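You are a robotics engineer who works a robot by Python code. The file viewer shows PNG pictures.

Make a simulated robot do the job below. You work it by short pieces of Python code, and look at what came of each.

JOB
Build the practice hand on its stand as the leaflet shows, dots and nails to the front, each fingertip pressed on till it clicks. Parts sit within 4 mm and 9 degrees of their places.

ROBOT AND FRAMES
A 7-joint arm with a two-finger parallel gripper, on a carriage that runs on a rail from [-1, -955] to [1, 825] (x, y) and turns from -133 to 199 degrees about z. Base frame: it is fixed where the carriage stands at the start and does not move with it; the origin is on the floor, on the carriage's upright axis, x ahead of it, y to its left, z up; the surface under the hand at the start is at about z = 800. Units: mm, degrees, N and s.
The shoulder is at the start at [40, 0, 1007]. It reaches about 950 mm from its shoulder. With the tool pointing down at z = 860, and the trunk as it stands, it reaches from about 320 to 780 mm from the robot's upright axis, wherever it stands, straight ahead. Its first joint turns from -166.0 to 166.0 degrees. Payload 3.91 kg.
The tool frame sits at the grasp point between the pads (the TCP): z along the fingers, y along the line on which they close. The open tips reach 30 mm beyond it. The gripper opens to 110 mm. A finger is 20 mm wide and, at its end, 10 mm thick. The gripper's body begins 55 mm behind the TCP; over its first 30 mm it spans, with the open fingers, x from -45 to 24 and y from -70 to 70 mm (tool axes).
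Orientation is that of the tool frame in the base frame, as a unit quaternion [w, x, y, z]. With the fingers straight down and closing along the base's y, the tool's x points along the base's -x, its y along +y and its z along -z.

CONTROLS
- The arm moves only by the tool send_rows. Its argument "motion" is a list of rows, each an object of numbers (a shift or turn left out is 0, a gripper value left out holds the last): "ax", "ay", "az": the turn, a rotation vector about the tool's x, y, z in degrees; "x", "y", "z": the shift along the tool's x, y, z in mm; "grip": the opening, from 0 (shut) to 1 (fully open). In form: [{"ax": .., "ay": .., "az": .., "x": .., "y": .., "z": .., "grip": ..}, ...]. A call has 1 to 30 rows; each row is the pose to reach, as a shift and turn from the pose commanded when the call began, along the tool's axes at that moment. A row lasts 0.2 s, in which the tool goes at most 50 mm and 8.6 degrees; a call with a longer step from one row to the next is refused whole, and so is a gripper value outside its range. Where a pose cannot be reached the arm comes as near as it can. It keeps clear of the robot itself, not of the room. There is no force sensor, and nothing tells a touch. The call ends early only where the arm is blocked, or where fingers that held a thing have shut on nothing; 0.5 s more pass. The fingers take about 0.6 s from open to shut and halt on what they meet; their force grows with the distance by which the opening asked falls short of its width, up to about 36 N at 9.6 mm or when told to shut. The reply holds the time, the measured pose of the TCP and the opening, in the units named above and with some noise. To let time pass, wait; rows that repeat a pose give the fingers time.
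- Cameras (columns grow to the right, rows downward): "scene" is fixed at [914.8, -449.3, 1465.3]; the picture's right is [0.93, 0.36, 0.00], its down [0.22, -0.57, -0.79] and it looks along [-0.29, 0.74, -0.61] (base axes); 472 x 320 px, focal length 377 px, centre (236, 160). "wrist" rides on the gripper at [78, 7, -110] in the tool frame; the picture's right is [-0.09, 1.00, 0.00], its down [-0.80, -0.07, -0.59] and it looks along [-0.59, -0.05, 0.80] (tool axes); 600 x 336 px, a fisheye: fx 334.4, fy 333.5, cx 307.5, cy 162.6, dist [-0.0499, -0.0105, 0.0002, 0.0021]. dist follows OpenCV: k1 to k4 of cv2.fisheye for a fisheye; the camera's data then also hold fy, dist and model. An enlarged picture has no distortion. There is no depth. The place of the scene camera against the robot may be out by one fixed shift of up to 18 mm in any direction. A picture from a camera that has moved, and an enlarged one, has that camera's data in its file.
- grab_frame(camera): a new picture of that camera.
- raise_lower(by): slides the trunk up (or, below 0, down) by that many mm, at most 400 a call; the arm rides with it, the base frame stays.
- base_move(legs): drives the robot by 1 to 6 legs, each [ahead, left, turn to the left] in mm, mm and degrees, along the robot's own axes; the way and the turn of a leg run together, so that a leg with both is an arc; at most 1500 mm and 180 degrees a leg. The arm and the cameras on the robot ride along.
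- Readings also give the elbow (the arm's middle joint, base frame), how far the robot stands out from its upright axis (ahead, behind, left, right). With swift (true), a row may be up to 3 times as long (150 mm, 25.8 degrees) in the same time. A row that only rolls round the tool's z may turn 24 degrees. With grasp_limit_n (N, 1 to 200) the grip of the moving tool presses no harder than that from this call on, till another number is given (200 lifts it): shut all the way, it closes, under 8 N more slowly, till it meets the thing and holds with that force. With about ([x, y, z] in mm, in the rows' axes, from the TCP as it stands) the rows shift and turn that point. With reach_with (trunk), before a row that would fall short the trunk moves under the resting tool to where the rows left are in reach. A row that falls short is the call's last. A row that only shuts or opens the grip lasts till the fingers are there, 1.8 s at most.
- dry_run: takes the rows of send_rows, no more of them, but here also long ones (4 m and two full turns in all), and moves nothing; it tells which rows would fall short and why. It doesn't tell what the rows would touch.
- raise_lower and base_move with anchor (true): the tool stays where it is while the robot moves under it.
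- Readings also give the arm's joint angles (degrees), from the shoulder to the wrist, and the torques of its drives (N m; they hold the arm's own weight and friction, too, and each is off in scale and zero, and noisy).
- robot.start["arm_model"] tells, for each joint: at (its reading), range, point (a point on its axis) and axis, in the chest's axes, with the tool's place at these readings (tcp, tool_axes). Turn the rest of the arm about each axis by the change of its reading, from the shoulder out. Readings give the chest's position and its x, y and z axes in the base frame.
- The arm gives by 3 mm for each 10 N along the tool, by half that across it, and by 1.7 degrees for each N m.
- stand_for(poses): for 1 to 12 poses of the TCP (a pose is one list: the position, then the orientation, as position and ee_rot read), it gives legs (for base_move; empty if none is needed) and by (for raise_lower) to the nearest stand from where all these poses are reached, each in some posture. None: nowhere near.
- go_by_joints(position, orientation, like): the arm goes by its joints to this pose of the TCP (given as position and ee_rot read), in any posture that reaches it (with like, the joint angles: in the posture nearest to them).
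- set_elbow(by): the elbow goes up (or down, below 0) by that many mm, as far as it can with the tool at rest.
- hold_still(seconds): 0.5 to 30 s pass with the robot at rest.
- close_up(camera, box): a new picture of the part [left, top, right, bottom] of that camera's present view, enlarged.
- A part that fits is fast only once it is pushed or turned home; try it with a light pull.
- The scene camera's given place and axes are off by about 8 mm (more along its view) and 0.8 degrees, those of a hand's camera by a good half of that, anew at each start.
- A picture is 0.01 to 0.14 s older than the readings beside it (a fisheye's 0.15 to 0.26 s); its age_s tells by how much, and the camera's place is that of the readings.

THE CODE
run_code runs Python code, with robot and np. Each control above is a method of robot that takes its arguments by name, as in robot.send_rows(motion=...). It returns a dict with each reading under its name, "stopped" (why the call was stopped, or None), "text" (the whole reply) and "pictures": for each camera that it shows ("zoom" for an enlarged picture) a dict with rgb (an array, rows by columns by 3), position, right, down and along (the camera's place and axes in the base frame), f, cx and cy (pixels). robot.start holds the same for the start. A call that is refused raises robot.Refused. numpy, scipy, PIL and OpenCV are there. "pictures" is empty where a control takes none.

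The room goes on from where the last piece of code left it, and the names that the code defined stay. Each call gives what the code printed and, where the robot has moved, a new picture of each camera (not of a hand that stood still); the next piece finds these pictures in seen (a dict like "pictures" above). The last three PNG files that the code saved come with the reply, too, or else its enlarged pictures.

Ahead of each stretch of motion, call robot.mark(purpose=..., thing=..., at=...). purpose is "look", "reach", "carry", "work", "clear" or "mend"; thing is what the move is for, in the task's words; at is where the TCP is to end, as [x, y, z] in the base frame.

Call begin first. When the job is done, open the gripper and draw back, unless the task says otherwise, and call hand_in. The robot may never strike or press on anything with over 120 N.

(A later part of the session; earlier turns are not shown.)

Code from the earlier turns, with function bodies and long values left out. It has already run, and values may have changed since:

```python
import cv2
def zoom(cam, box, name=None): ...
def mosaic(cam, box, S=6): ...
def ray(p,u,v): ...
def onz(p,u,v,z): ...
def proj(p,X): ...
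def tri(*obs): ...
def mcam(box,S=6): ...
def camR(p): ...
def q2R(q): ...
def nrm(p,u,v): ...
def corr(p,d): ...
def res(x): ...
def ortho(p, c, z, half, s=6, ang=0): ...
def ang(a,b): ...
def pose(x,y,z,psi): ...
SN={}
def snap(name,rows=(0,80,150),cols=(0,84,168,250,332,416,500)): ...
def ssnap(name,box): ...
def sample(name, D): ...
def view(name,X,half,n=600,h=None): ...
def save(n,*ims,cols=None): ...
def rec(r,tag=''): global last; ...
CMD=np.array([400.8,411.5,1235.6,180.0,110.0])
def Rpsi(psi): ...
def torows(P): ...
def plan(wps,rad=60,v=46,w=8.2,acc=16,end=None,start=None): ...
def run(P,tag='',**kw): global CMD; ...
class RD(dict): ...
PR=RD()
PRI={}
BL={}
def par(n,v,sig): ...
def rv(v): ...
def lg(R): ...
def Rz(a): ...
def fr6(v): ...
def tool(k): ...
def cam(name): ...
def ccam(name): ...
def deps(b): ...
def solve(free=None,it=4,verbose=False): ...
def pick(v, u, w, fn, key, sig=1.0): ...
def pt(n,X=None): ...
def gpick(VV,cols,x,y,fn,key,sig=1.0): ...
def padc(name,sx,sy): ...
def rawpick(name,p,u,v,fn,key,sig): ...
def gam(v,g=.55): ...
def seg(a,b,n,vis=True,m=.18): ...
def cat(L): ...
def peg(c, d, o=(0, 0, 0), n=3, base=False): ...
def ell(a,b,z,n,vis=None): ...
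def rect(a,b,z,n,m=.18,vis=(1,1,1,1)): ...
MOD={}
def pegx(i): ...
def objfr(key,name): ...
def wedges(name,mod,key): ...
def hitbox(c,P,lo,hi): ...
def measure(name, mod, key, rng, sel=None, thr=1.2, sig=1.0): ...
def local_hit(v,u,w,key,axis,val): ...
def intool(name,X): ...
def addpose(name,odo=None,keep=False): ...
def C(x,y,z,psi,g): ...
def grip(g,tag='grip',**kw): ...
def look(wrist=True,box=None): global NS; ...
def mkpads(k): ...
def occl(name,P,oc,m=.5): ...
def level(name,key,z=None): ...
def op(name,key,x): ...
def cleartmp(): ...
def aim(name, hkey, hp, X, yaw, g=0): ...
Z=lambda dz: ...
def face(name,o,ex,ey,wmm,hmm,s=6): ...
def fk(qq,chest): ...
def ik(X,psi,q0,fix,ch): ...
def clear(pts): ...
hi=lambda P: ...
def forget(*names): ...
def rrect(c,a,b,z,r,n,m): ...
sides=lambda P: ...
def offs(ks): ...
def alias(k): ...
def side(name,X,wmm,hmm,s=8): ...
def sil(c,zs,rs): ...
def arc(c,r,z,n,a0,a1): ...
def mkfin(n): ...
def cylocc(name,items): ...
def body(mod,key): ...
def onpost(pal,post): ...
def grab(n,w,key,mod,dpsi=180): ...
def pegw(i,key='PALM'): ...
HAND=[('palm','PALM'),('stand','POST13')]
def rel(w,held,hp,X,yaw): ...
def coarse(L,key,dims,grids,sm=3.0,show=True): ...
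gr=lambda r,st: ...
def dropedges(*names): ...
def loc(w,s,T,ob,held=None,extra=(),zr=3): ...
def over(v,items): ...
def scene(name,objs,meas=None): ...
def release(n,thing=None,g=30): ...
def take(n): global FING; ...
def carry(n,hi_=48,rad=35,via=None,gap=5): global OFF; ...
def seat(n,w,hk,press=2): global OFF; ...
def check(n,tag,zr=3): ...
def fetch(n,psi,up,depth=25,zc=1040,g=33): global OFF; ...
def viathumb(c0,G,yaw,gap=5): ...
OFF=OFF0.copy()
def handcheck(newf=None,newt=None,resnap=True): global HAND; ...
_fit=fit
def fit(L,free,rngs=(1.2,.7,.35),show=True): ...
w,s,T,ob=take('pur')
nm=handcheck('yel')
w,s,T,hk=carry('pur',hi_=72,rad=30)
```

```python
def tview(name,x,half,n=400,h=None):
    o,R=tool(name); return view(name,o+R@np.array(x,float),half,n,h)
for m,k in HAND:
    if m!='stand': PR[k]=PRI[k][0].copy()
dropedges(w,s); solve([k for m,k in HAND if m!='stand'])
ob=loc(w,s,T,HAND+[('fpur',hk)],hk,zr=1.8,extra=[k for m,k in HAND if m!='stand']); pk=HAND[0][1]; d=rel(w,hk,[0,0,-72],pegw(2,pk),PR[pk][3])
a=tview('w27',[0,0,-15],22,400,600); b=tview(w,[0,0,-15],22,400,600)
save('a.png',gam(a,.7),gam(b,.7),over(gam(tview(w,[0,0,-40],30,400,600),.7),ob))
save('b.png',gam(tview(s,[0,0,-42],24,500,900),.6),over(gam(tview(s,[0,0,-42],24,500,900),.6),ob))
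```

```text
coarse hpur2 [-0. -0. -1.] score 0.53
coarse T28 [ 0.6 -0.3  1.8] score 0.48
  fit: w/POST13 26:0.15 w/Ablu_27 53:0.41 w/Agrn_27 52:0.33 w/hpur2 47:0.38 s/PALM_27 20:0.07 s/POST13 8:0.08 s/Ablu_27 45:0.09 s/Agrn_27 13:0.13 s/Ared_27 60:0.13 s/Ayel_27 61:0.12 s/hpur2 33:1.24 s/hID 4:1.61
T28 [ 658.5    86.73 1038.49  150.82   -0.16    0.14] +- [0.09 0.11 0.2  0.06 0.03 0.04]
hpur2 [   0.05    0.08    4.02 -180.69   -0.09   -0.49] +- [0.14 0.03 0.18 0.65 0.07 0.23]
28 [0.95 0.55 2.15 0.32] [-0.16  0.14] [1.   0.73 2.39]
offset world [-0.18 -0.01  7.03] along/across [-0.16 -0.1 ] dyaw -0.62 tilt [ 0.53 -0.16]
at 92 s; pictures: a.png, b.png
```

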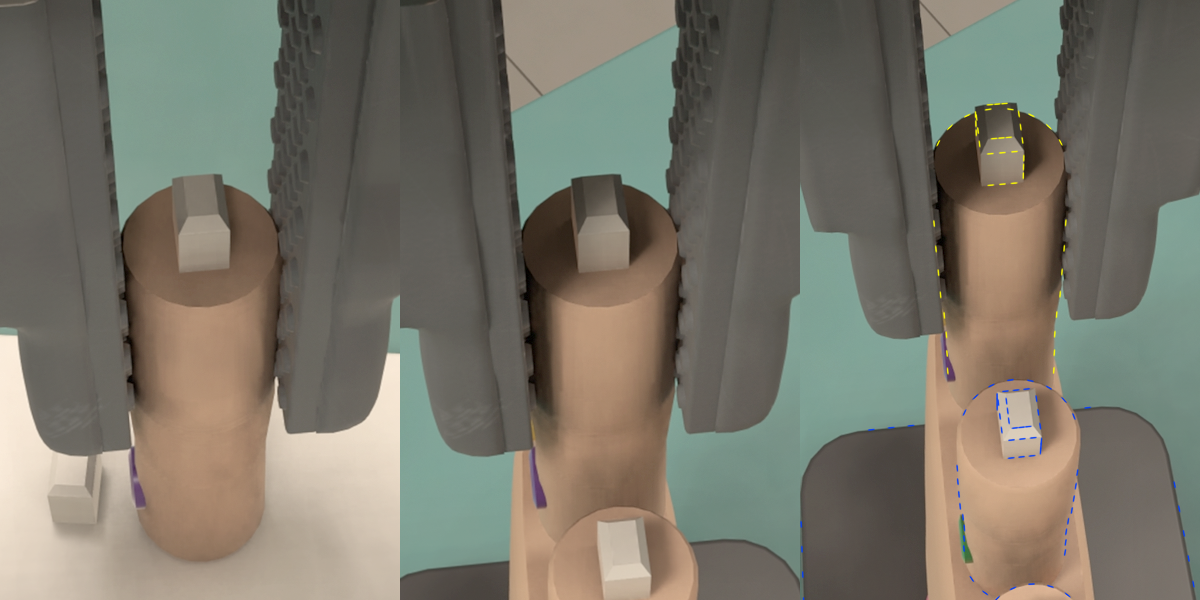

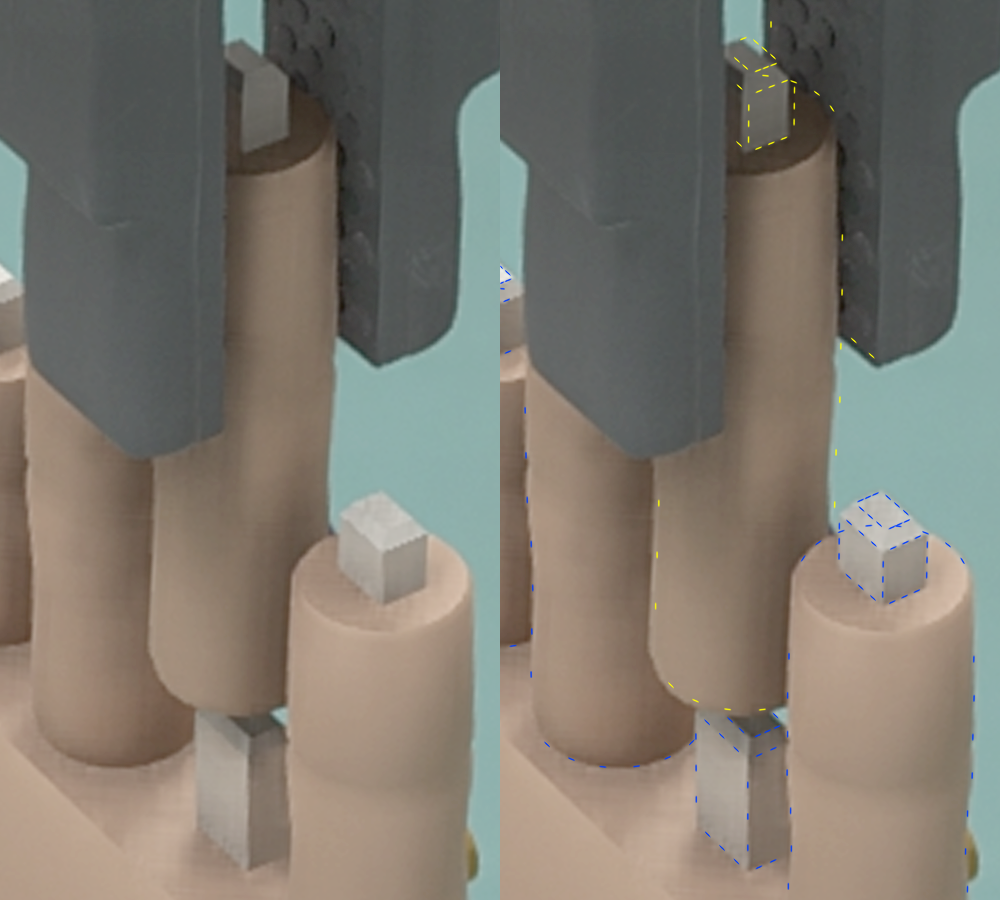

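```python
print([t['age_s'] for t in SN[w]['tiles']][::4],[t['age_s'] for t in SN[s]['tiles']], [t['position'] for t in SN[w]['tiles']][::10])
w_,s_=w,s; forget(w,s)
for m,k in HAND:
    if m!='stand': PR[k]=PRI[k][0].copy()
solve([k for m,k in HAND if m!='stand'])
w,s,T,hk=check('pur','2')
X=pegw(2,pk)
save('b.png',*[gam(view(n,X+[0,0,35],12,200,700),.6) for n in(s_,s)],*[dict(rgb=cv2.resize(SN[n]['tiles'][3]['rgb'][:,130:470],(400,700))) for n in(w_,w)])
```

```text
[0.233, 0.233, 0.233, 0.233, 0.233, 0.233] [0.127, 0.127, 0.127, 0.127, 0.127, 0.127, 0.127, 0.127] [array([ 592.3,  130.9, 1145. ]), array([ 592.3,  130.9, 1145. ]), array([ 592.3,  130.9, 1145. ])]
coarse hpur2 [-0. -0. -1.] score 0.54
coarse T29 [ 0.3 -0.   3. ] score 0.50
  fit: w/POST13 26:0.10 w/Ablu_27 53:0.32 w/Agrn_27 51:0.32 w/hpur2 47:0.36 s/PALM_27 22:0.07 s/POST13 8:0.09 s/Ablu_27 45:0.11 s/Agrn_27 13:0.18 s/Ared_27 60:0.13 s/Ayel_27 61:0.11 s/hpur2 29:0.51 s/hID 2:0.34
T29 [ 658.41   86.82 1038.8   150.82   -0.17    0.15] +- [0.09 0.11 0.19 0.06 0.03 0.04]
hpur2 [   0.64    0.02    4.84 -180.87   -0.22   -0.76] +- [0.13 0.03 0.18 0.64 0.06 0.22]
29 [0.86 0.63 2.47 0.32] [-0.17  0.15] [0.91 0.82 2.7 ]
offset world [-0.98  0.73  8.17] along/across [-1.21  0.16] dyaw -0.78 tilt [ 0.71 -0.39]
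at 92 s; pictures: a.png, b.png
```

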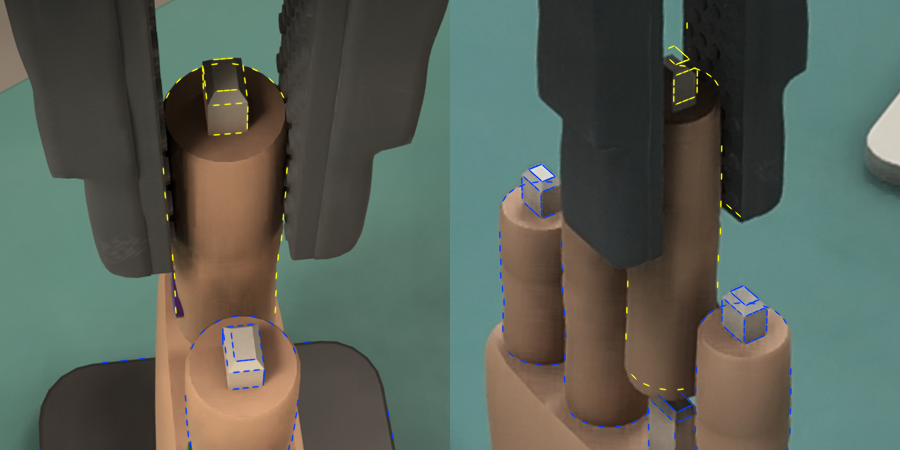

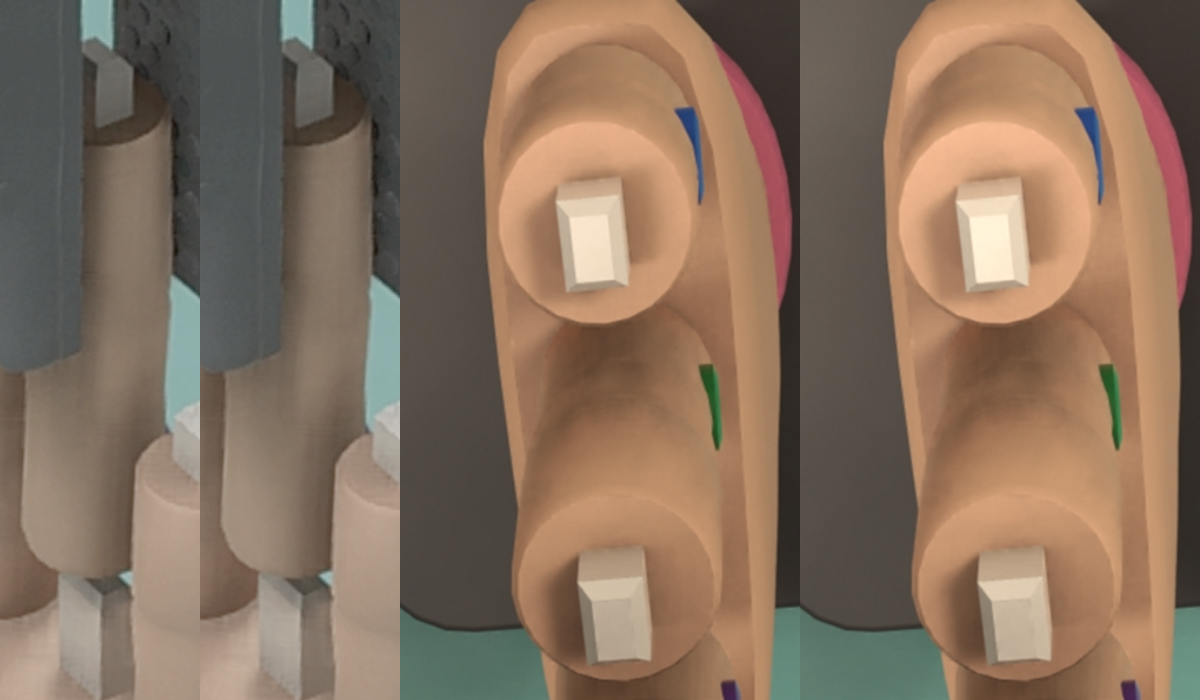

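```python
forget(w,s)
for m,k in HAND:
    if m!='stand': PR[k]=PRI[k][0].copy()
solve([k for m,k in HAND if m!='stand'])
def settle(): rec(robot.hold_still(seconds=0.5),'hold')
settle()
w,s,T,hk=check('pur','2')
```

```text
hold t 92.8 pos [657.4, 85.9, 1036.5] psi 150.82 tilt [-0.03 -0.11] grip 15.9 stop None
   q [19.0, 55.1, -15.2, 53.8, 12.8, 72.5, -2.4] tau [-0.28, -17.91, -1.98, -11.5, -0.05, 0.03, 0.04] elbow [352.9, 263.3, 1312.6]
coarse hpur2 [-0. -0. -1.] score 0.53
coarse T30 [-0.75 -0.15  0.45] score 0.56
  fit: w/POST13 27:0.37 w/Ablu_27 53:0.31 w/Agrn_27 52:0.27 w/hpur2 46:0.31 s/PALM_27 19:0.07 s/POST13 8:0.08 s/Ablu_27 45:0.09 s/Agrn_27 13:0.26 s/Ared_27 60:0.13 s/Ayel_27 63:0.11 s/hpur2 34:0.21 s/hID 3:0.57
T30 [ 657.46   86.7  1036.15  150.87   -0.19    0.13] +- [0.09 0.11 0.19 0.06 0.03 0.04]
hpur2 [   0.35    0.02    4.43 -179.99   -0.14   -0.49] +- [0.13 0.03 0.17 0.61 0.07 0.22]
30 [-0.09  0.51 -0.18  0.37] [-0.19  0.13] [ 0.06  0.8  -0.35]
offset world [-1.39  0.17  5.11] along/across [-1.3  -0.54] dyaw 0.12 tilt [ 0.49 -0.16]
at 93 s; pictures: scene, wrist, a.png
```

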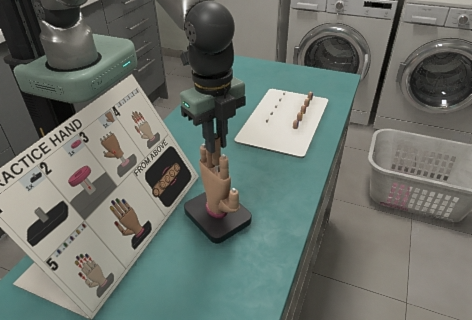

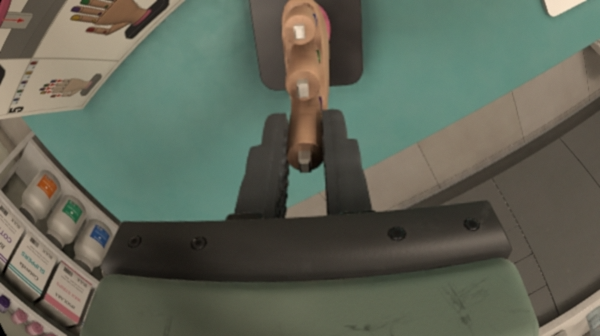

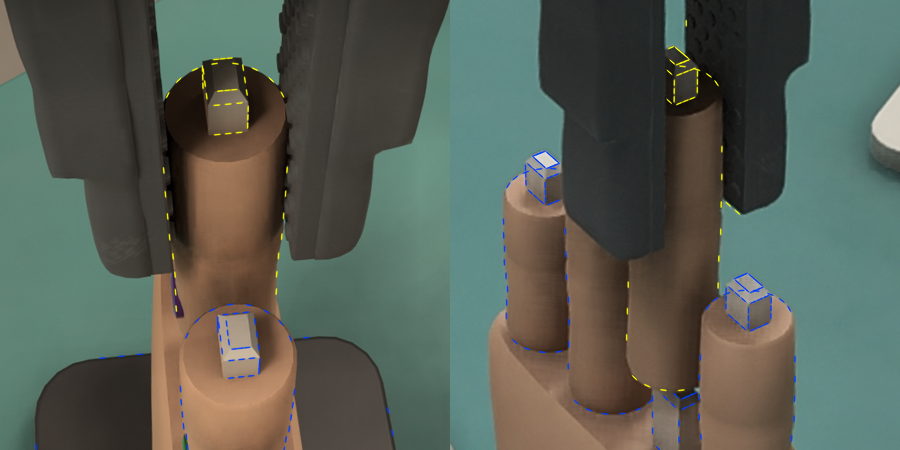

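```python
PRI[hk][1][:]=[.2,.2,.3,3,.3,.12]
ob=loc(w,s,T,HAND+[('fpur',hk)],hk,zr=1.8,extra=[k for m,k in HAND if m!='stand']); d=rel(w,hk,[0,0,-72],pegw(2,pk),PR[pk][3])
assert np.hypot(*d[:2])<1.6
w,s,T,hk=seat('pur',w,hk,press=1.8)
```

```text
coarse hpur2 [-0. -0. -1.] score 0.53
coarse T30 [-0.75 -0.15  0.45] score 0.56
  fit: w/POST13 27:0.39 w/Ablu_27 54:0.32 w/Agrn_27 53:0.25 w/hpur2 47:0.43 s/PALM_27 18:0.08 s/POST13 8:0.08 s/Ablu_27 45:0.10 s/Agrn_27 13:0.25 s/Ared_27 60:0.13 s/Ayel_27 63:0.11 s/hpur2 33:0.19 s/hID 3:0.50
T30 [ 657.43   86.69 1036.2   150.86   -0.19    0.13] +- [0.08 0.1  0.16 0.06 0.03 0.04]
hpur2 [   0.36    0.02    4.42 -179.96    0.      0.1 ] +- [0.1  0.03 0.13 0.6  0.06 0.11]
30 [-0.12  0.5  -0.14  0.35] [-0.19  0.13] [ 0.03  0.79 -0.3 ]
offset world [-0.87 -0.34  5.14] along/across [-0.59 -0.72] dyaw 0.14 tilt [0.04 0.24]
corr [ 0.87  0.34 -5.14 -0.14  0.  ]
seat pur n=7 t 94.5 pos [659.2, 86.6, 1016.6] psi 150.34 tilt [-0.17 -0.19] grip 15.9 stop None
   q [18.8, 56.4, -15.0, 54.8, 13.0, 70.2, -2.0] tau [0.21, -15.94, -1.24, -10.01, 0.07, 0.04, 0.06] elbow [355.0, 265.7, 1308.5]
   cmd [ 658.42   86.52 1013.4   150.37    0.  ] read-cmd [0.78 0.08 3.2 ]
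coarse hpur3 [-0. -0.  0.] score 0.49
coarse T31 [-0.    0.15  2.05] score 0.50
  fit: w/POST13 26:0.56 w/Ablu_27 52:1.45 w/Agrn_27 52:0.69 w/Ayel_27 26:0.61 w/hpur3 41:0.40 s/POST13 8:0.08 s/Ablu_27 26:0.35 s/Agrn_27 7:0.73 s/Ared_27 61:0.36 s/Ayel_27 59:0.81 s/hpur3 32:0.79 s/hID 2:0.73
T31 [ 658.26   87.16 1015.29  150.23   -0.14    0.02] +- [0.04 0.03 0.08 0.03 0.02 0.03]
hpur3 [   0.19    0.02    4.22 -179.51   -0.12   -0.26] +- [0.09 0.03 0.11 0.6  0.08 0.24]
31 [-0.16  0.64  1.89 -0.14] [-0.14  0.02] [-0.94  0.56 -1.31]
offset world [ -0.07   0.46 -15.98] along/across [-0.29  0.36] dyaw -0.04 tilt [ 0.19 -0.09]
at 95 s; pictures: scene, wrist, a.png
```

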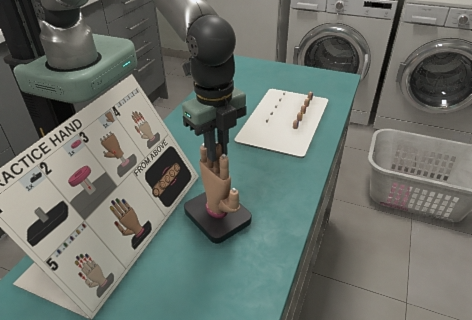

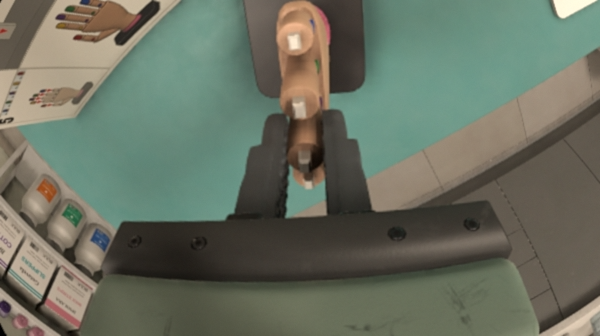

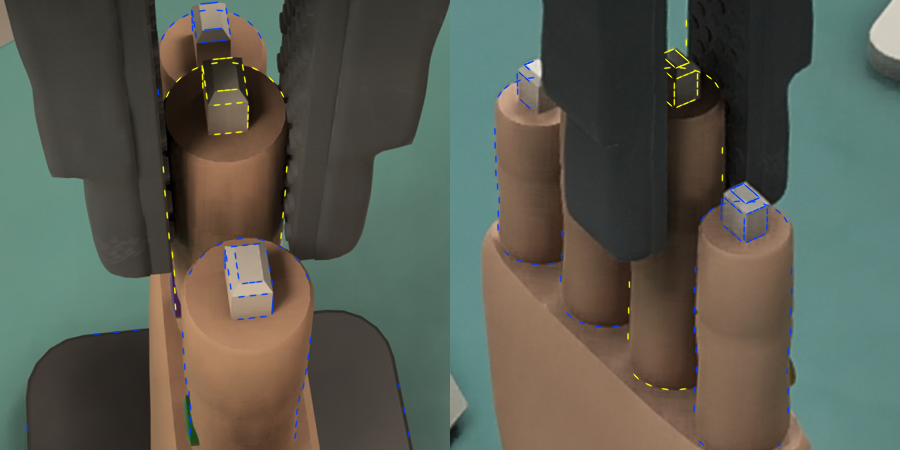

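```python
TL=26
TZ=np.array([-1.2,-3,-5.5,-8.5,-12,-16,-20,-23.5])
par('dTIP',[3.5,8.3, 4.9,6.5,7.6,8.3,8.7,8.8,8.75,8.6],.5); TSL=np.radians([45,30,19,10,3,0,-1,-4])
def silrev(c,zs,rs,al):
    D=np.hypot(c[0],c[1]); a=np.arctan2(c[1],c[0]); k=(rs-(c[2]-zs)*np.tan(al))/D; b=np.arccos(np.clip(k,-1,1)); P=[];Tn=[]
    for sg in(-1,1):
        ph=a+sg*b; p=np.c_[rs*np.cos(ph),rs*np.sin(ph),zs]; n=np.c_[np.cos(ph)*np.cos(al),np.sin(ph)*np.cos(al),np.sin(al)]
        t=np.cross(n,c-p); P.append(p); Tn.append(t/np.linalg.norm(t,axis=1)[:,None])
    return np.vstack(P),np.vstack(Tn),np.tile(np.abs(k)<.97,2)
def tipbody(c):
    d=PR['dTIP']; P,Tn,v=silrev(c,TZ,d[2:],TSL); v=v&~((P[:,1]>.45*np.hypot(P[:,0],P[:,1]))&(P[:,2]<-4)&(P[:,2]>-22))
    return cat([ell(d[0],d[0],0,14),arc(c,d[1],-TL+.3,7,-55,55),(P,Tn,v)])
MOD['tip']=tipbody
TORD=['blu','yel','red','grn','pur']; o,R=fr6(PR['TRAY'])
for i,n in enumerate(TORD): par('K'+n,list(o+R@[45,-39.8+46*i,TL])+[PR['TRAY'][3]+270,0,0],[2,2,2,1,.05,.05])
TIPS=[('tip','K'+n) for n in TORD]
VW=[('w14','red'),('w14','grn'),('w27','pur'),('w27','grn'),('w24','yel'),('w2','yel')]
VV=[view(a,PR['K'+n][:3]+[2,0,-9],17,400) for a,n in VW]
save('a.png',*[over(v,TIPS) for v in VV],cols=3)
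```

```text
at 95 s; pictures: a.png
```

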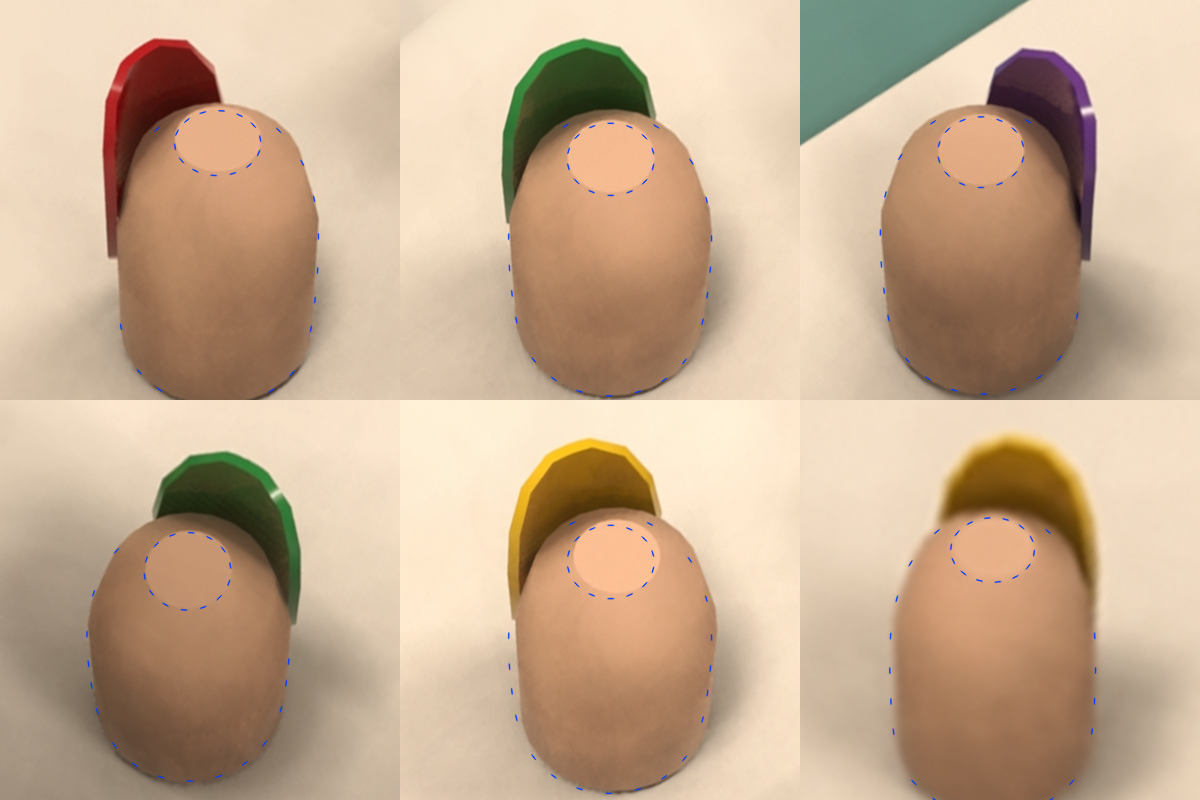

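```python
par('dNAIL',[9.7, 20,36,46,50, 2,1,-1.5,-5,-10],[.5, 8,8,8,8, 2,2,2,3,4])
def nailv(i):
    d=PR['dNAIL']; ph=np.radians(np.sign(i)*d[abs(i)]) if i else 0; return np.array([d[0]*np.sin(ph),d[0]*np.cos(ph),d[5+abs(i)]])
def nv(name,key,i):
    def f(): o,R=objfr(key,name); return o+R@nailv(i)
    return f
L=sum([scene(a,TIPS) for a in('s0','w0','w2','w13','w14','w17','w27')],[])
fit(L,['dTIP']+['K'+n for n in TORD],(.6,.4,.3))
for i,(x,y) in zip(range(-4,4),[(502,178),(505,132),(517,88),(544,52),(585,38),(621,46),(646,77),(657,112)]): gpick(VV,3,x,y,nv('w14','Kgrn',i),('tmp',i),2)
for i,(x,y) in zip(range(-3,5),[(153,513),(163,484),(188,458),(222,451),(256,464),(282,495),(295,533),(301,577)]): gpick(VV,3,x,y,nv('w27','Kgrn',i),('tmp',i),2)
solve(['dNAIL'],it=15); print(PR['dNAIL'],np.array([b() for k,(b,_) in BL.items() if k[0]=='pt' and k[2][0]=='tmp']).ravel()); cleartmp()
def tipall(c):
    V=[nailv(i) for i in range(-4,5)]; P,Tn,v=cat([seg(V[i],V[i+1],2,True,.3) for i in range(8)])
    # hidden by the tip's own body
    t=np.linspace(1.5,25,16)[None,:,None]; u=c-P; u/=np.linalg.norm(u,axis=1)[:,None]; Q=P[:,None]+u[:,None]*t
    r=np.interp(-Q[...,2],[-.01,0,1.2,3,5.5,8.5,12,26],[-1,3.5,4.9,6.5,7.6,8.3,8.7,8.6]); v=v&~(np.hypot(Q[...,0],Q[...,1])<r+.2).any(1)
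    return cat([tipbody(c),(P,Tn,v)])
MOD['tip']=tipall
fit(L,['dTIP','dNAIL']+['K'+n for n in TORD],(.3,.25))
for k in ['dTIP','dNAIL']+['K'+n for n in TORD]: print(k,PR[k])
VV=[view(a,PR['K'+n][:3]+[2,0,-9],19,300) for a,n in[('w14','red'),('w27','pur'),('w17','yel'),('s0','blu')]]
save('a.png',*[over(v,TIPS) for v in VV])
for n in TORD:
    k=PR['K'+n]; print(n,robot.dry_run(motion=torows([C(660,200,1050,150,30),C(k[0],k[1],920,90,30),C(k[0],k[1],840,90,30)]))['text'])
```

```text
fit: s/Kblu 32:0.17 s/Kyel 27:0.14 s/Kred 26:0.19 s/Kgrn 26:0.20 s/Kpur 26:0.21 w/Kblu 31:0.22 w/Kyel 32:0.19 w/Kred 32:0.19 w/Kgrn 32:0.21 w/Kpur 32:0.18 w/Kblu 33:0.19 w/Kyel 30:0.20 w/Kred 32:0.18 w/Kblu 11:0.61 w/Kyel 30:0.21 w/Kred 30:0.19 w/Kgrn 29:0.20 w/Kyel 10:0.54 w/Kred 30:0.42 w/Kgrn 33:0.28 w/Kpur 24:0.13 w/Kblu 32:0.31 w/Kyel 30:0.22 w/Kred 33:0.37 w/Kgrn 12:0.72 w/Kblu 7:0.77 w/Kyel 28:0.33 w/Kred 28:0.48 w/Kgrn 29:0.15 w/Kpur 30:0.17
[ 8.96  8.32 43.37 50.8  55.76  5.12  3.69 -1.11 -5.53 -5.09] [  1.29  -1.1    0.89  19.36  -3.84  20.87   2.94   0.81 -10.56  -0.67 -20.87  -1.66  -0.93   0.37  -0.53   0.17  -0.21  -1.66   0.89  -1.47  19.32  -0.57
  10.6    1.46   1.07   3.13   5.59  23.87   0.24  23.08  -1.86   5.82]
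  fit: s/Kblu 46:0.25 s/Kyel 42:0.23 s/Kred 40:0.30 s/Kgrn 40:0.26 s/Kpur 42:0.28 w/Kblu 45:0.25 w/Kyel 44:0.19 w/Kred 45:0.21 w/Kgrn 44:0.25 w/Kpur 45:0.23 w/Kblu 44:0.21 w/Kyel 42:0.28 w/Kred 45:0.26 w/Kblu 11:0.54 w/Kyel 39:0.26 w/Kred 39:0.17 w/Kgrn 38:0.24 w/Kpur 1:0.29 w/Kyel 11:0.52 w/Kred 37:0.50 w/Kgrn 41:0.26 w/Kpur 36:0.23 w/Kblu 37:0.27 w/Kyel 37:0.26 w/Kred 43:0.34 w/Kgrn 26:0.79 w/Kblu 6:0.75 w/Kyel 34:0.54 w/Kred 38:0.66 w/Kgrn 37:0.15 w/Kpur 43:0.32
dTIP [3.51 8.88 4.77 6.69 7.58 8.17 8.63 8.57 8.6  8.66]
dNAIL [ 9.08 -1.41 44.68 49.1  56.49  2.74  5.41 -0.43 -5.16 -6.71]
Kblu [721.34 504.17 834.39 270.42   0.01   0.01]
Kyel [721.6  550.14 834.34 270.61   0.01  -0.01]
Kred [721.84 596.18 834.26 269.82  -0.    -0.02]
Kgrn [722.03 642.27 834.25 269.83   0.01   0.  ]
Kpur [722.21 688.38 834.24 269.9   -0.01   0.  ]
blu every row is in reach
yel every row is in reach
red every row is in reach
grn every row is in reach
pur would fall short: row 2, 3 (row 2: the arm is stretched; short by 7.0 mm and 1.0 degrees; no clear posture reaches the last pose from here; it does with the tool turned by [21.0, -21.0, 0.0] degrees about the base axes; with reach_with the robot looks for a place from which the rows are in reach)
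at 95 s; pictures: scene, wrist, a.png
```

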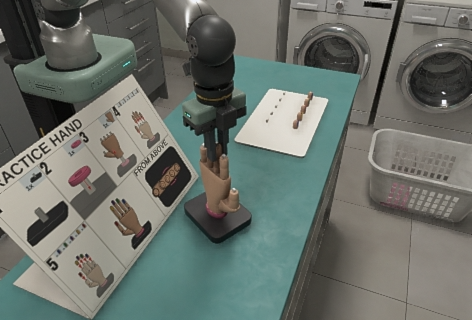

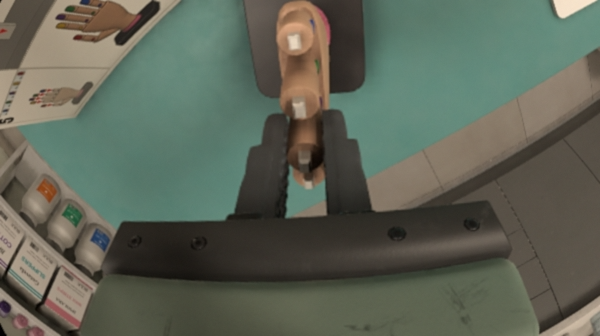

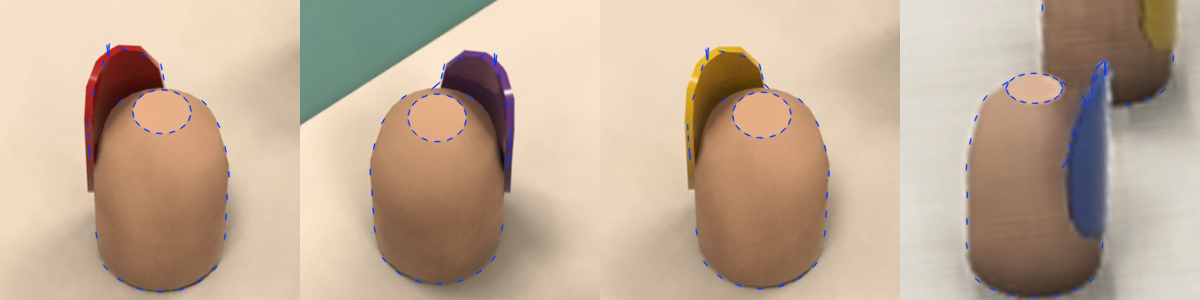

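```python
for k in [k for k in BL if k[0]=='e' and k[2]=='tip']: BL.pop(k)
VV=[view(a,PRI['K'+n][0][:3]+[2,0,-9],17,400) for a,n in VW]
par('dNAIL',[9.7, 20,36,46,50, 3,2,-.5,-4,-8],[.5, 8,8,8,8, 2,2,2,3,4])
for i,(x,y) in zip(range(-3,5),[(502,178),(505,132),(517,88),(544,52),(585,38),(621,46),(646,77),(657,112)]): gpick(VV,3,x,y,nv('w14','Kgrn',i),('tmp',i),2)
for i,(x,y) in zip(range(-4,4),[(153,513),(163,484),(188,458),(222,451),(256,464),(282,495),(295,533),(301,577)]): gpick(VV,3,x,y,nv('w27','Kgrn',i),('tmp',i),2)
solve(['dNAIL'],it=15); print(PR['dNAIL'],np.array([b() for k,(b,_) in BL.items() if k[0]=='pt' and k[2][0]=='tmp']).ravel()); cleartmp()
L=sum([scene(a,TIPS) for a in('s0','w0','w2','w13','w14','w27')],[])
fit(L,['dTIP','dNAIL']+['K'+n for n in TORD],(.3,.25),show=False)
for k in ['dTIP','dNAIL']+['K'+n for n in TORD]: print(k,PR[k])
VV=[view(a,PR['K'+n][:3]+[2,0,-9],19,300) for a,n in[('w14','red'),('w27','pur'),('w17','yel'),('s0','blu')]]
save('a.png',*[over(v,TIPS) for v in VV])
```

```text
[10.32 17.76 31.36 42.45 48.25  1.45  1.27 -2.62 -4.14 -7.9 ] [ -2.77 -16.6    1.12  -7.6    4.    -8.51   6.57  -0.11   4.6    3.08   1.16  12.63   0.09   4.42  -0.14   1.33  -0.19  -2.37   0.3    0.    -0.45   6.73
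  -2.58   0.68  -1.57  -0.1    0.44  -3.88   1.7   -1.28   3.04  -8.5 ]
dTIP [3.51 8.88 4.83 6.69 7.59 8.17 8.63 8.57 8.6  8.65]
dNAIL [10.15 20.29 30.73 44.58 47.89  2.71  1.08 -1.66 -4.37 -7.61]
Kblu [721.44 504.19 834.32 269.14   0.     0.01]
Kyel [721.58 550.17 834.31 270.58   0.01  -0.  ]
Kred [721.86 596.19 834.23 268.86  -0.    -0.01]
Kgrn [722.02 642.28 834.24 269.76  -0.01  -0.  ]
Kpur [722.2  688.37 834.27 269.71  -0.01   0.  ]
at 95 s; pictures: a.png
```

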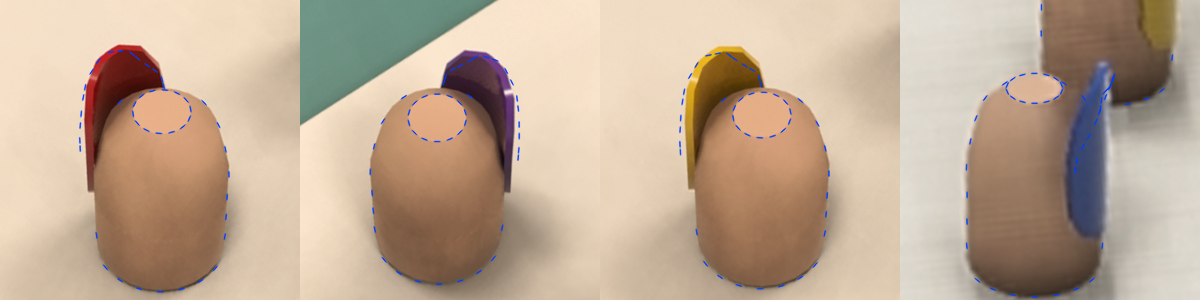

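```python
for k in [k for k in BL if k[0]=='e' and k[2]=='tip']: BL.pop(k)
for n in TORD: PR['K'+n][3]=269.75
VV=[view(a,PRI['K'+n][0][:3]+[2,0,-9],17,400) for a,n in VW]
par('dNAIL',[9.5, 12,32,46,50, 3,1.5,-1.5,-6],[.5, 8,8,8,8, 2,2,2,4])
def nailv(i):
    d=PR['dNAIL']; ph=np.radians(np.sign(i)*d[abs(i)]); return np.array([d[0]*np.sin(ph),d[0]*np.cos(ph),d[4+abs(i)]])
NI=[-4,-3,-2,-1,1,2,3,4]
for i,(x,y) in zip(NI,[(502,178),(505,132),(517,88),(544,52),(585,38),(621,46),(646,77),(657,112)]): gpick(VV,3,x,y,nv('w14','Kgrn',i),('tmp',i),2)
for i,(x,y) in zip(NI,[(153,513),(163,484),(188,458),(222,451),(256,464),(282,495),(295,533),(301,577)]): gpick(VV,3,x,y,nv('w27','Kgrn',i),('tmp',i),2)
solve(['dNAIL'],it=15); print(PR['dNAIL'],np.array([b() for k,(b,_) in BL.items() if k[0]=='pt' and k[2][0]=='tmp']).ravel()); cleartmp()
def tipall(c):
    V=[nailv(i) for i in NI]; P,Tn,v=cat([seg(V[i],V[i+1],3,True,.25) for i in range(7)])
    t=np.linspace(1.5,25,16)[None,:,None]; u=c-P; u/=np.linalg.norm(u,axis=1)[:,None]; Q=P[:,None]+u[:,None]*t
    r=np.interp(-Q[...,2],[-.01,0,1.2,3,5.5,8.5,12,26],[-1,3.5,4.9,6.5,7.6,8.3,8.7,8.6]); v=v&~(np.hypot(Q[...,0],Q[...,1])<r+.2).any(1)
    return cat([tipbody(c),(P,Tn,v)])
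MOD['tip']=tipall
fit(L,['dTIP','dNAIL']+['K'+n for n in TORD],(.3,.25),show=False)
for k in ['dTIP','dNAIL']+['K'+n for n in TORD]: print(k,PR[k])
VV=[view(a,PR['K'+n][:3]+[2,0,-9],19,300) for a,n in[('w14','red'),('w27','pur'),('w17','yel'),('s0','blu')]]
save('a.png',*[over(v,TIPS) for v in VV])
```

```text
[ 9.13 11.1  30.2  43.89 50.91  4.14  2.38 -1.29 -5.99] [ 1.45 -1.98  0.99 -0.18  0.6  -0.82  0.02 -0.19 -0.79 -0.67 -0.31  0.57 -0.2   0.37 -0.12  1.08 -0.64 -1.2   0.17 -1.72  0.54 -0.98  1.84 -0.17  3.57  2.67
  2.4   5.03  0.6   7.23 -1.74  4.18]
dTIP [3.51 8.88 4.85 6.69 7.59 8.17 8.63 8.57 8.6  8.66]
dNAIL [ 9.43  9.99 29.71 43.97 50.13  3.66  1.99 -1.51 -6.93]
Kblu [721.3  504.22 834.32 269.1   -0.    -0.01]
Kyel [721.59 550.15 834.28 269.27   0.01   0.  ]
Kred [721.84 596.22 834.25 269.53  -0.    -0.01]
Kgrn [722.04 642.28 834.24 269.61   0.     0.01]
Kpur [722.23 688.38 834.23 269.73  -0.     0.01]
at 95 s; pictures: a.png
```

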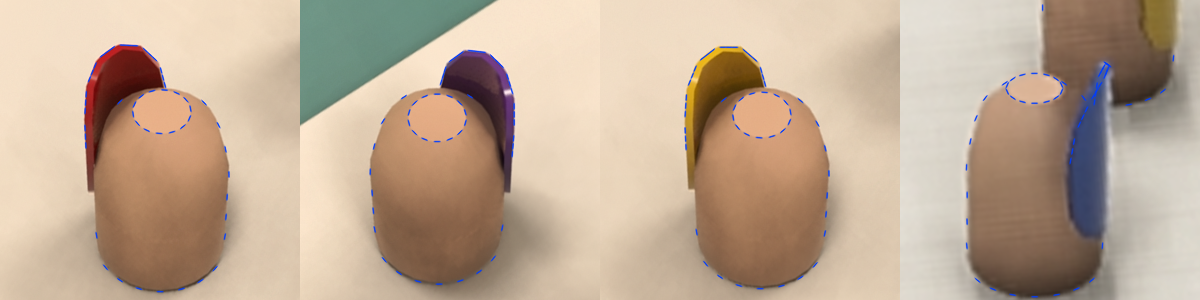

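```python
TNAME=dict(blu='blue fingertip',grn='green fingertip',pur='purple fingertip',yel='yellow fingertip',red='red fingertip')
TL=26.3; PR['dTIP'][1]=8.7
OFF0=np.array([.35,.55,-.2,.1])
def fetchtip(n,up=40,via=None):
    global OFF
    OFF=OFF0.copy(); k=PR['K'+n].copy(); zg=841.2; c0=CMD.copy(); psi=k[3]-180
    robot.mark(purpose='reach',thing=TNAME[n],at=[k[0],k[1],zg])
    if via is None: P_=plan([c0+Z(up+35),C(k[0]-15,k[1]-120,1040,psi,33),C(k[0],k[1],960,psi,33),C(k[0],k[1],zg,psi,33)],rad=[35,120,65],end=6)
    else: P_=via(c0,k,zg,psi)
    run(P_,'to tip '+n)
def taketip(n):
    global TIPS
    k=PR['K'+n].copy(); grip(0); w,s,T=look(); grab('ht'+n,w,'K'+n,'tip')
    TIPS=[x for x in TIPS if x[1]!='K'+n]
    ob=loc(w,s,T,TIPS+[('tip','ht'+n),('tray','TRAY')],'ht'+n); print('moved by',objfr('ht'+n,w)[0]-k[:3])
    return w,s,T,ob
def show3(w,s,ob,nm): save('a.png',over(gam(view(w,CMD[:3]-[0,0,18],24,400),.8),ob),over(gam(view(s,CMD[:3]-[0,0,20],30,400),.8),ob),over(view(nm,pegw(2)+[10,-5,10],75,400),HAND))
release('pur'); fetchtip('blu',up=42)
w,s,T,ob=taketip('blu'); nm=handcheck('pur'); show3(w,s,ob,nm)
```

```text
open n=1 t 95.1 pos [659.9, 86.8, 1014.3] psi 150.34 tilt [-0.03 -0.11] grip 30.0 stop None
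   q [18.8, 56.5, -15.0, 55.0, 13.0, 70.0, -2.0] tau [-0.29, -18.08, -1.87, -11.15, -0.01, -0.03, 0.01] elbow [357.2, 261.8, 1305.9]
   cmd [ 658.42   86.52 1013.4   150.37   30.  ] read-cmd [1.48 0.28 0.9 ]
to tip blu n=20 t 99.4 pos [722.2, 502.9, 841.9] psi 88.87 tilt [-0.09 -0.4 ] grip 33.3 stop None
   q [-19.7, 72.9, -22.7, 52.7, 25.3, 58.6, 89.9] tau [-0.48, -19.37, -2.96, -9.79, 0.05, -0.06, 0.03] elbow [395.2, 495.6, 1205.1]
   cmd [720.95 503.67 841.4   89.    33.  ] read-cmd [ 1.25 -0.77  0.5 ]
grip n=1 t 100.0 pos [722.2, 502.9, 842.0] psi 88.87 tilt [-0.09 -0.4 ] grip 16.0 stop None
   q [-19.7, 72.9, -22.7, 52.7, 25.3, 58.6, 89.9] tau [-0.58, -18.54, -3.38, -10.05, -0.03, 0.04, 0.06] elbow [395.2, 495.6, 1205.1]
   cmd [720.95 503.67 841.4   89.     0.  ] read-cmd [ 1.25 -0.77  0.6 ]
coarse htblu [0.9 0.1 2. ] score 0.49
coarse T32 [ 1.05 -0.75  0.3 ] score 0.28
  fit: w/Kyel 48:0.45 w/Kgrn 12:0.16 w/htblu 43:0.19 w/TRAY 30:0.07 s/Kyel 10:0.36 s/htblu 35:0.22
T32 [722.26 503.47 841.53  88.89  -0.26   0.04] +- [0.03 0.03 0.08 0.02 0.04 0.02]
htblu [  0.83   0.16  -6.93 181.53  -0.55   0.  ] +- [0.09 0.03 0.13 0.33 0.14 0.18]
32 [ 1.31 -0.2   0.13 -0.1 ] [-0.26  0.04] [ 0.06  0.57 -0.47]
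moved by [0.81 0.06 0.28]
hand: {'POST13': 0.08, 'Ablu_32': 0.12, 'Agrn_32': 0.15, 'Ared_32': 0.12, 'Ayel_32': 0.11, 'Apur_32': 0.09}
seat error [ 0.2   0.15  0.11 -0.25 -0.05  0.1 ]
at 100 s; pictures: scene, wrist, a.png
```

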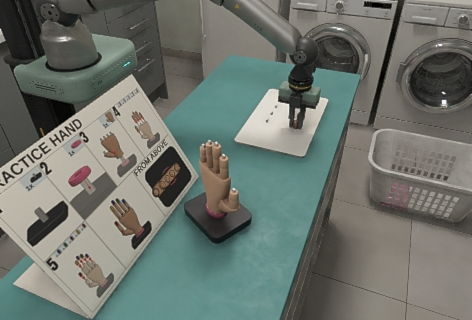

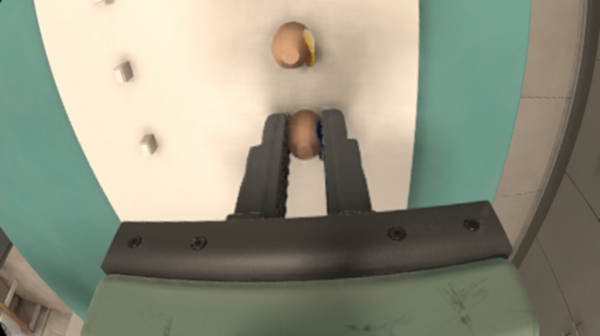

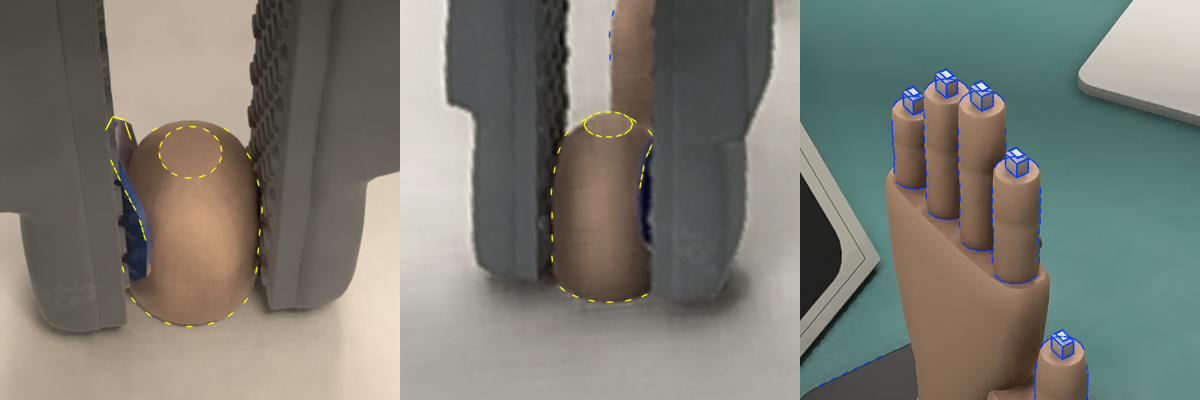

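```python
def fkey(n): return dict(HAND)['f'+n]
HT={}
def checktip(n,free=True,zr=3,pic=True):
    global HAND
    w,s,T=look(box=[160,75,250,225]); old=HT.get(n,'ht'+n); hk='ht'+n+'_'+T[1:]; par(hk,PR[old],[.4,.3,.6 if free else 3,4,1,.7 if free else 2]); HT[n]=hk
    H=list(HAND); fr=[]
    for i,(m,o_) in enumerate(H):
        if m in('stand','palm'): continue
        if not free:
            new=o_.split('_')[0]+'_'+T[1:]+'p'; par(new,PR[o_],[.5,.5,.15 if m!='f'+n else 5,2,.6,.6]); H[i]=(m,new)
        fr.append(H[i][1])
    ob=loc(w,s,T,H+[('tip',hk)],hk,zr=zr,extra=fr); f=PR[dict(H)['f'+n]]
    d=rel(w,hk,[0,0,-TL],f[:3],f[3]); c=objfr(hk,w)[0]-[0,0,TL*.8]
    if not free: print('finger moved',f-PR[fkey(n)])
    if pic: save('a.png',over(gam(view(w,c,28,400),.8),ob),over(gam(view(s,c,30,400),.8),ob),gam(view(s,c-[0,0,6],18,400),.7))
    if not free: dropedges(w,s)
    return w,s,T,hk,d
def carrytip(n,hi_=62,rad=28,via=None,gap=4):
    global OFF
    OFF=OFF0.copy(); f=PR[fkey(n)]; h=PR['ht'+n]
    yaw=f[3]-h[3]; yaw=(yaw-150+180)%360-180+150; o,R=fr6(h); G=f[:3]-Rz(yaw)@(o+R@[0,0,-TL])
    robot.mark(purpose='carry',thing=TNAME[n],at=[G[0],G[1],G[2]+gap]); c0=CMD.copy()
    if via is None: P_=plan([c0+Z(110),C(c0[0]-20,c0[1]-140,G[2]+hi_-10,c0[3]+15,0),C(G[0],G[1],G[2]+hi_,yaw,0),C(G[0],G[1],G[2]+gap,yaw,0)],rad=[65,90,rad],end=6,start=8)
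    else: P_=via(c0,G,yaw,gap)
    run(P_,n+' tip over peg'); settle()
    return checktip(n)
w,s,T,hk,d=carrytip('blu')
```

```text
blu tip over peg n=20 t 104.3 pos [617.7, 109.1, 1026.8] psi 149.62 tilt [ 0.05 -0.25] grip 16.0 stop None
   q [16.4, 47.1, -15.8, 71.0, 12.6, 63.3, -2.4] tau [-0.57, -16.69, -1.89, -10.85, 0.0, -0.02, 0.08] elbow [328.7, 289.4, 1359.7]
   cmd [ 617.82  108.41 1026.95  149.55    0.  ] read-cmd [-0.12  0.69 -0.15]
hold t 104.8 pos [617.7, 109.3, 1027.1] psi 149.62 tilt [ 0.05 -0.25] grip 16.0 stop None
   q [16.3, 47.1, -15.8, 71.0, 12.6, 63.4, -2.4] tau [-0.48, -16.44, -2.01, -11.08, -0.07, 0.04, 0.07] elbow [328.7, 289.4, 1359.7]
coarse htblu_33 [-0.1 -0.1  0. ] score 0.44
coarse T33 [-0.3   0.75 -0.45] score 0.58
  fit: w/POST13 25:0.40 w/Ablu_32 22:0.43 w/Agrn_32 25:0.20 w/Apur_32 2:0.20 w/htblu_33 45:0.39 s/POST13 8:0.07 s/Ablu_32 26:0.17 s/Agrn_32 52:0.16 s/Ared_32 60:0.14 s/Ayel_32 61:0.12 s/Apur_32 54:0.11 s/htblu_33 32:0.21 s/hID 3:0.70
T33 [ 617.92  109.74 1026.3   149.6    -0.33   -0.05] +- [0.13 0.13 0.2  0.06 0.04 0.05]
htblu_33 [  0.87   0.09  -6.81 181.74  -0.38   0.59] +- [0.13 0.03 0.2  0.35 0.14 0.18]
33 [ 0.11  1.32 -0.64  0.05] [-0.33 -0.05] [ 0.22  0.44 -0.8 ]
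offset world [-0.07  0.52  3.65] along/across [-0.31  0.42] dyaw 0.03 tilt [-0.75  0.3 ]
at 105 s; pictures: scene, wrist, a.png
```

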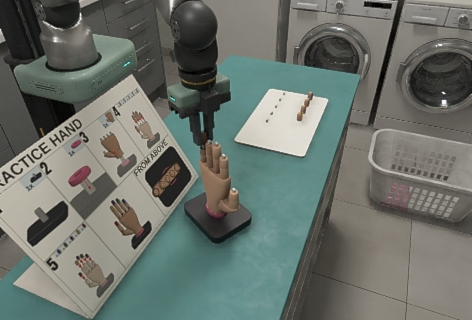

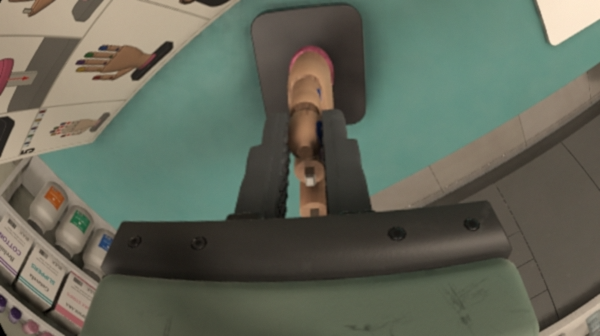

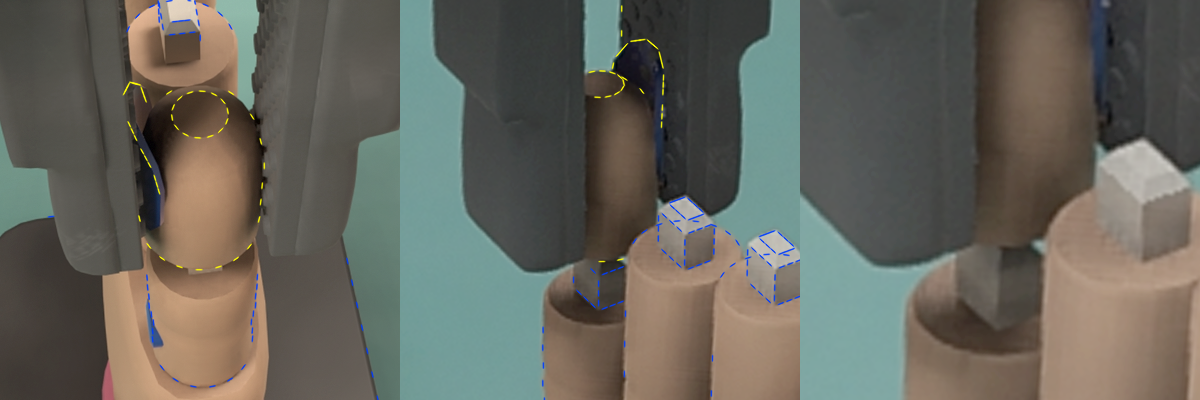

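```python
def presstip(n,w,hk,press=3):
    global OFF,A0
    f=PR[fkey(n)]; OFF=PR['T'+w[1:]][:4]-CMD[:4]
    a=aim(w,hk,[0,0,-TL],f[:3],(f[3]+PR[HAND[0][1]][3])/2); print('corr',a-CMD); A0=a+Z(-8)
    robot.mark(purpose='work',thing=TNAME[n],at=[float(x) for x in A0[:3]])
    run(plan([a+Z(1.2),a+Z(-8-press)],rad=1,v=4,acc=2,start=1.2),'press '+n)
    return checktip(n,False,zr=press+2)
w,s,T,hk,d=presstip('blu',w,hk)
```

```text
corr [ 0.07 -0.52 -3.65 -0.31  0.  ]
press blu n=7 t 106.4 pos [618.3, 108.1, 1015.8] psi 149.51 tilt [ 0.16 -0.28] grip 16.0 stop None
   q [15.6, 48.1, -17.2, 71.3, 14.1, 62.3, -3.3] tau [-0.53, -13.54, -1.52, -7.96, 0.06, -0.06, -0.01] elbow [334.6, 288.2, 1353.0]
   cmd [ 617.88  107.89 1012.3   149.25    0.  ] read-cmd [0.42 0.21 3.5 ]
coarse htblu_34 [-0. -0.  0.] score 0.43
coarse T34 [ 1.35 -1.05  4.9 ] score 0.49
  fit: w/POST13 24:0.11 w/Ablu_34p 20:0.89 w/Agrn_34p 29:0.15 w/Apur_34p 2:0.20 w/htblu_34 44:0.23 s/POST13 8:0.07 s/Ablu_34p 11:0.27 s/Agrn_34p 50:0.14 s/Ared_34p 61:0.14 s/Ayel_34p 62:0.10 s/Apur_34p 54:0.14 s/htblu_34 31:0.42 s/hID 3:1.22
T34 [ 619.11  108.63 1016.82  149.59   -0.39   -0.19] +- [0.17 0.18 0.21 0.06 0.05 0.07]
htblu_34 [  0.7    0.12  -7.09 181.32  -0.3    0.6 ] +- [0.15 0.03 0.21 0.34 0.14 0.19]
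34 [1.22 0.74 4.52 0.35] [-0.39 -0.19] [0.81 0.53 1.02]
offset world [ 1.16 -0.98 -5.87] along/across [ 1.49 -0.3 ] dyaw -0.39 tilt [-0.85  0.43]
finger moved [ 0.15  0.21 -0.24  0.    0.05  0.1 ]
at 106 s; pictures: scene, wrist, a.png
```

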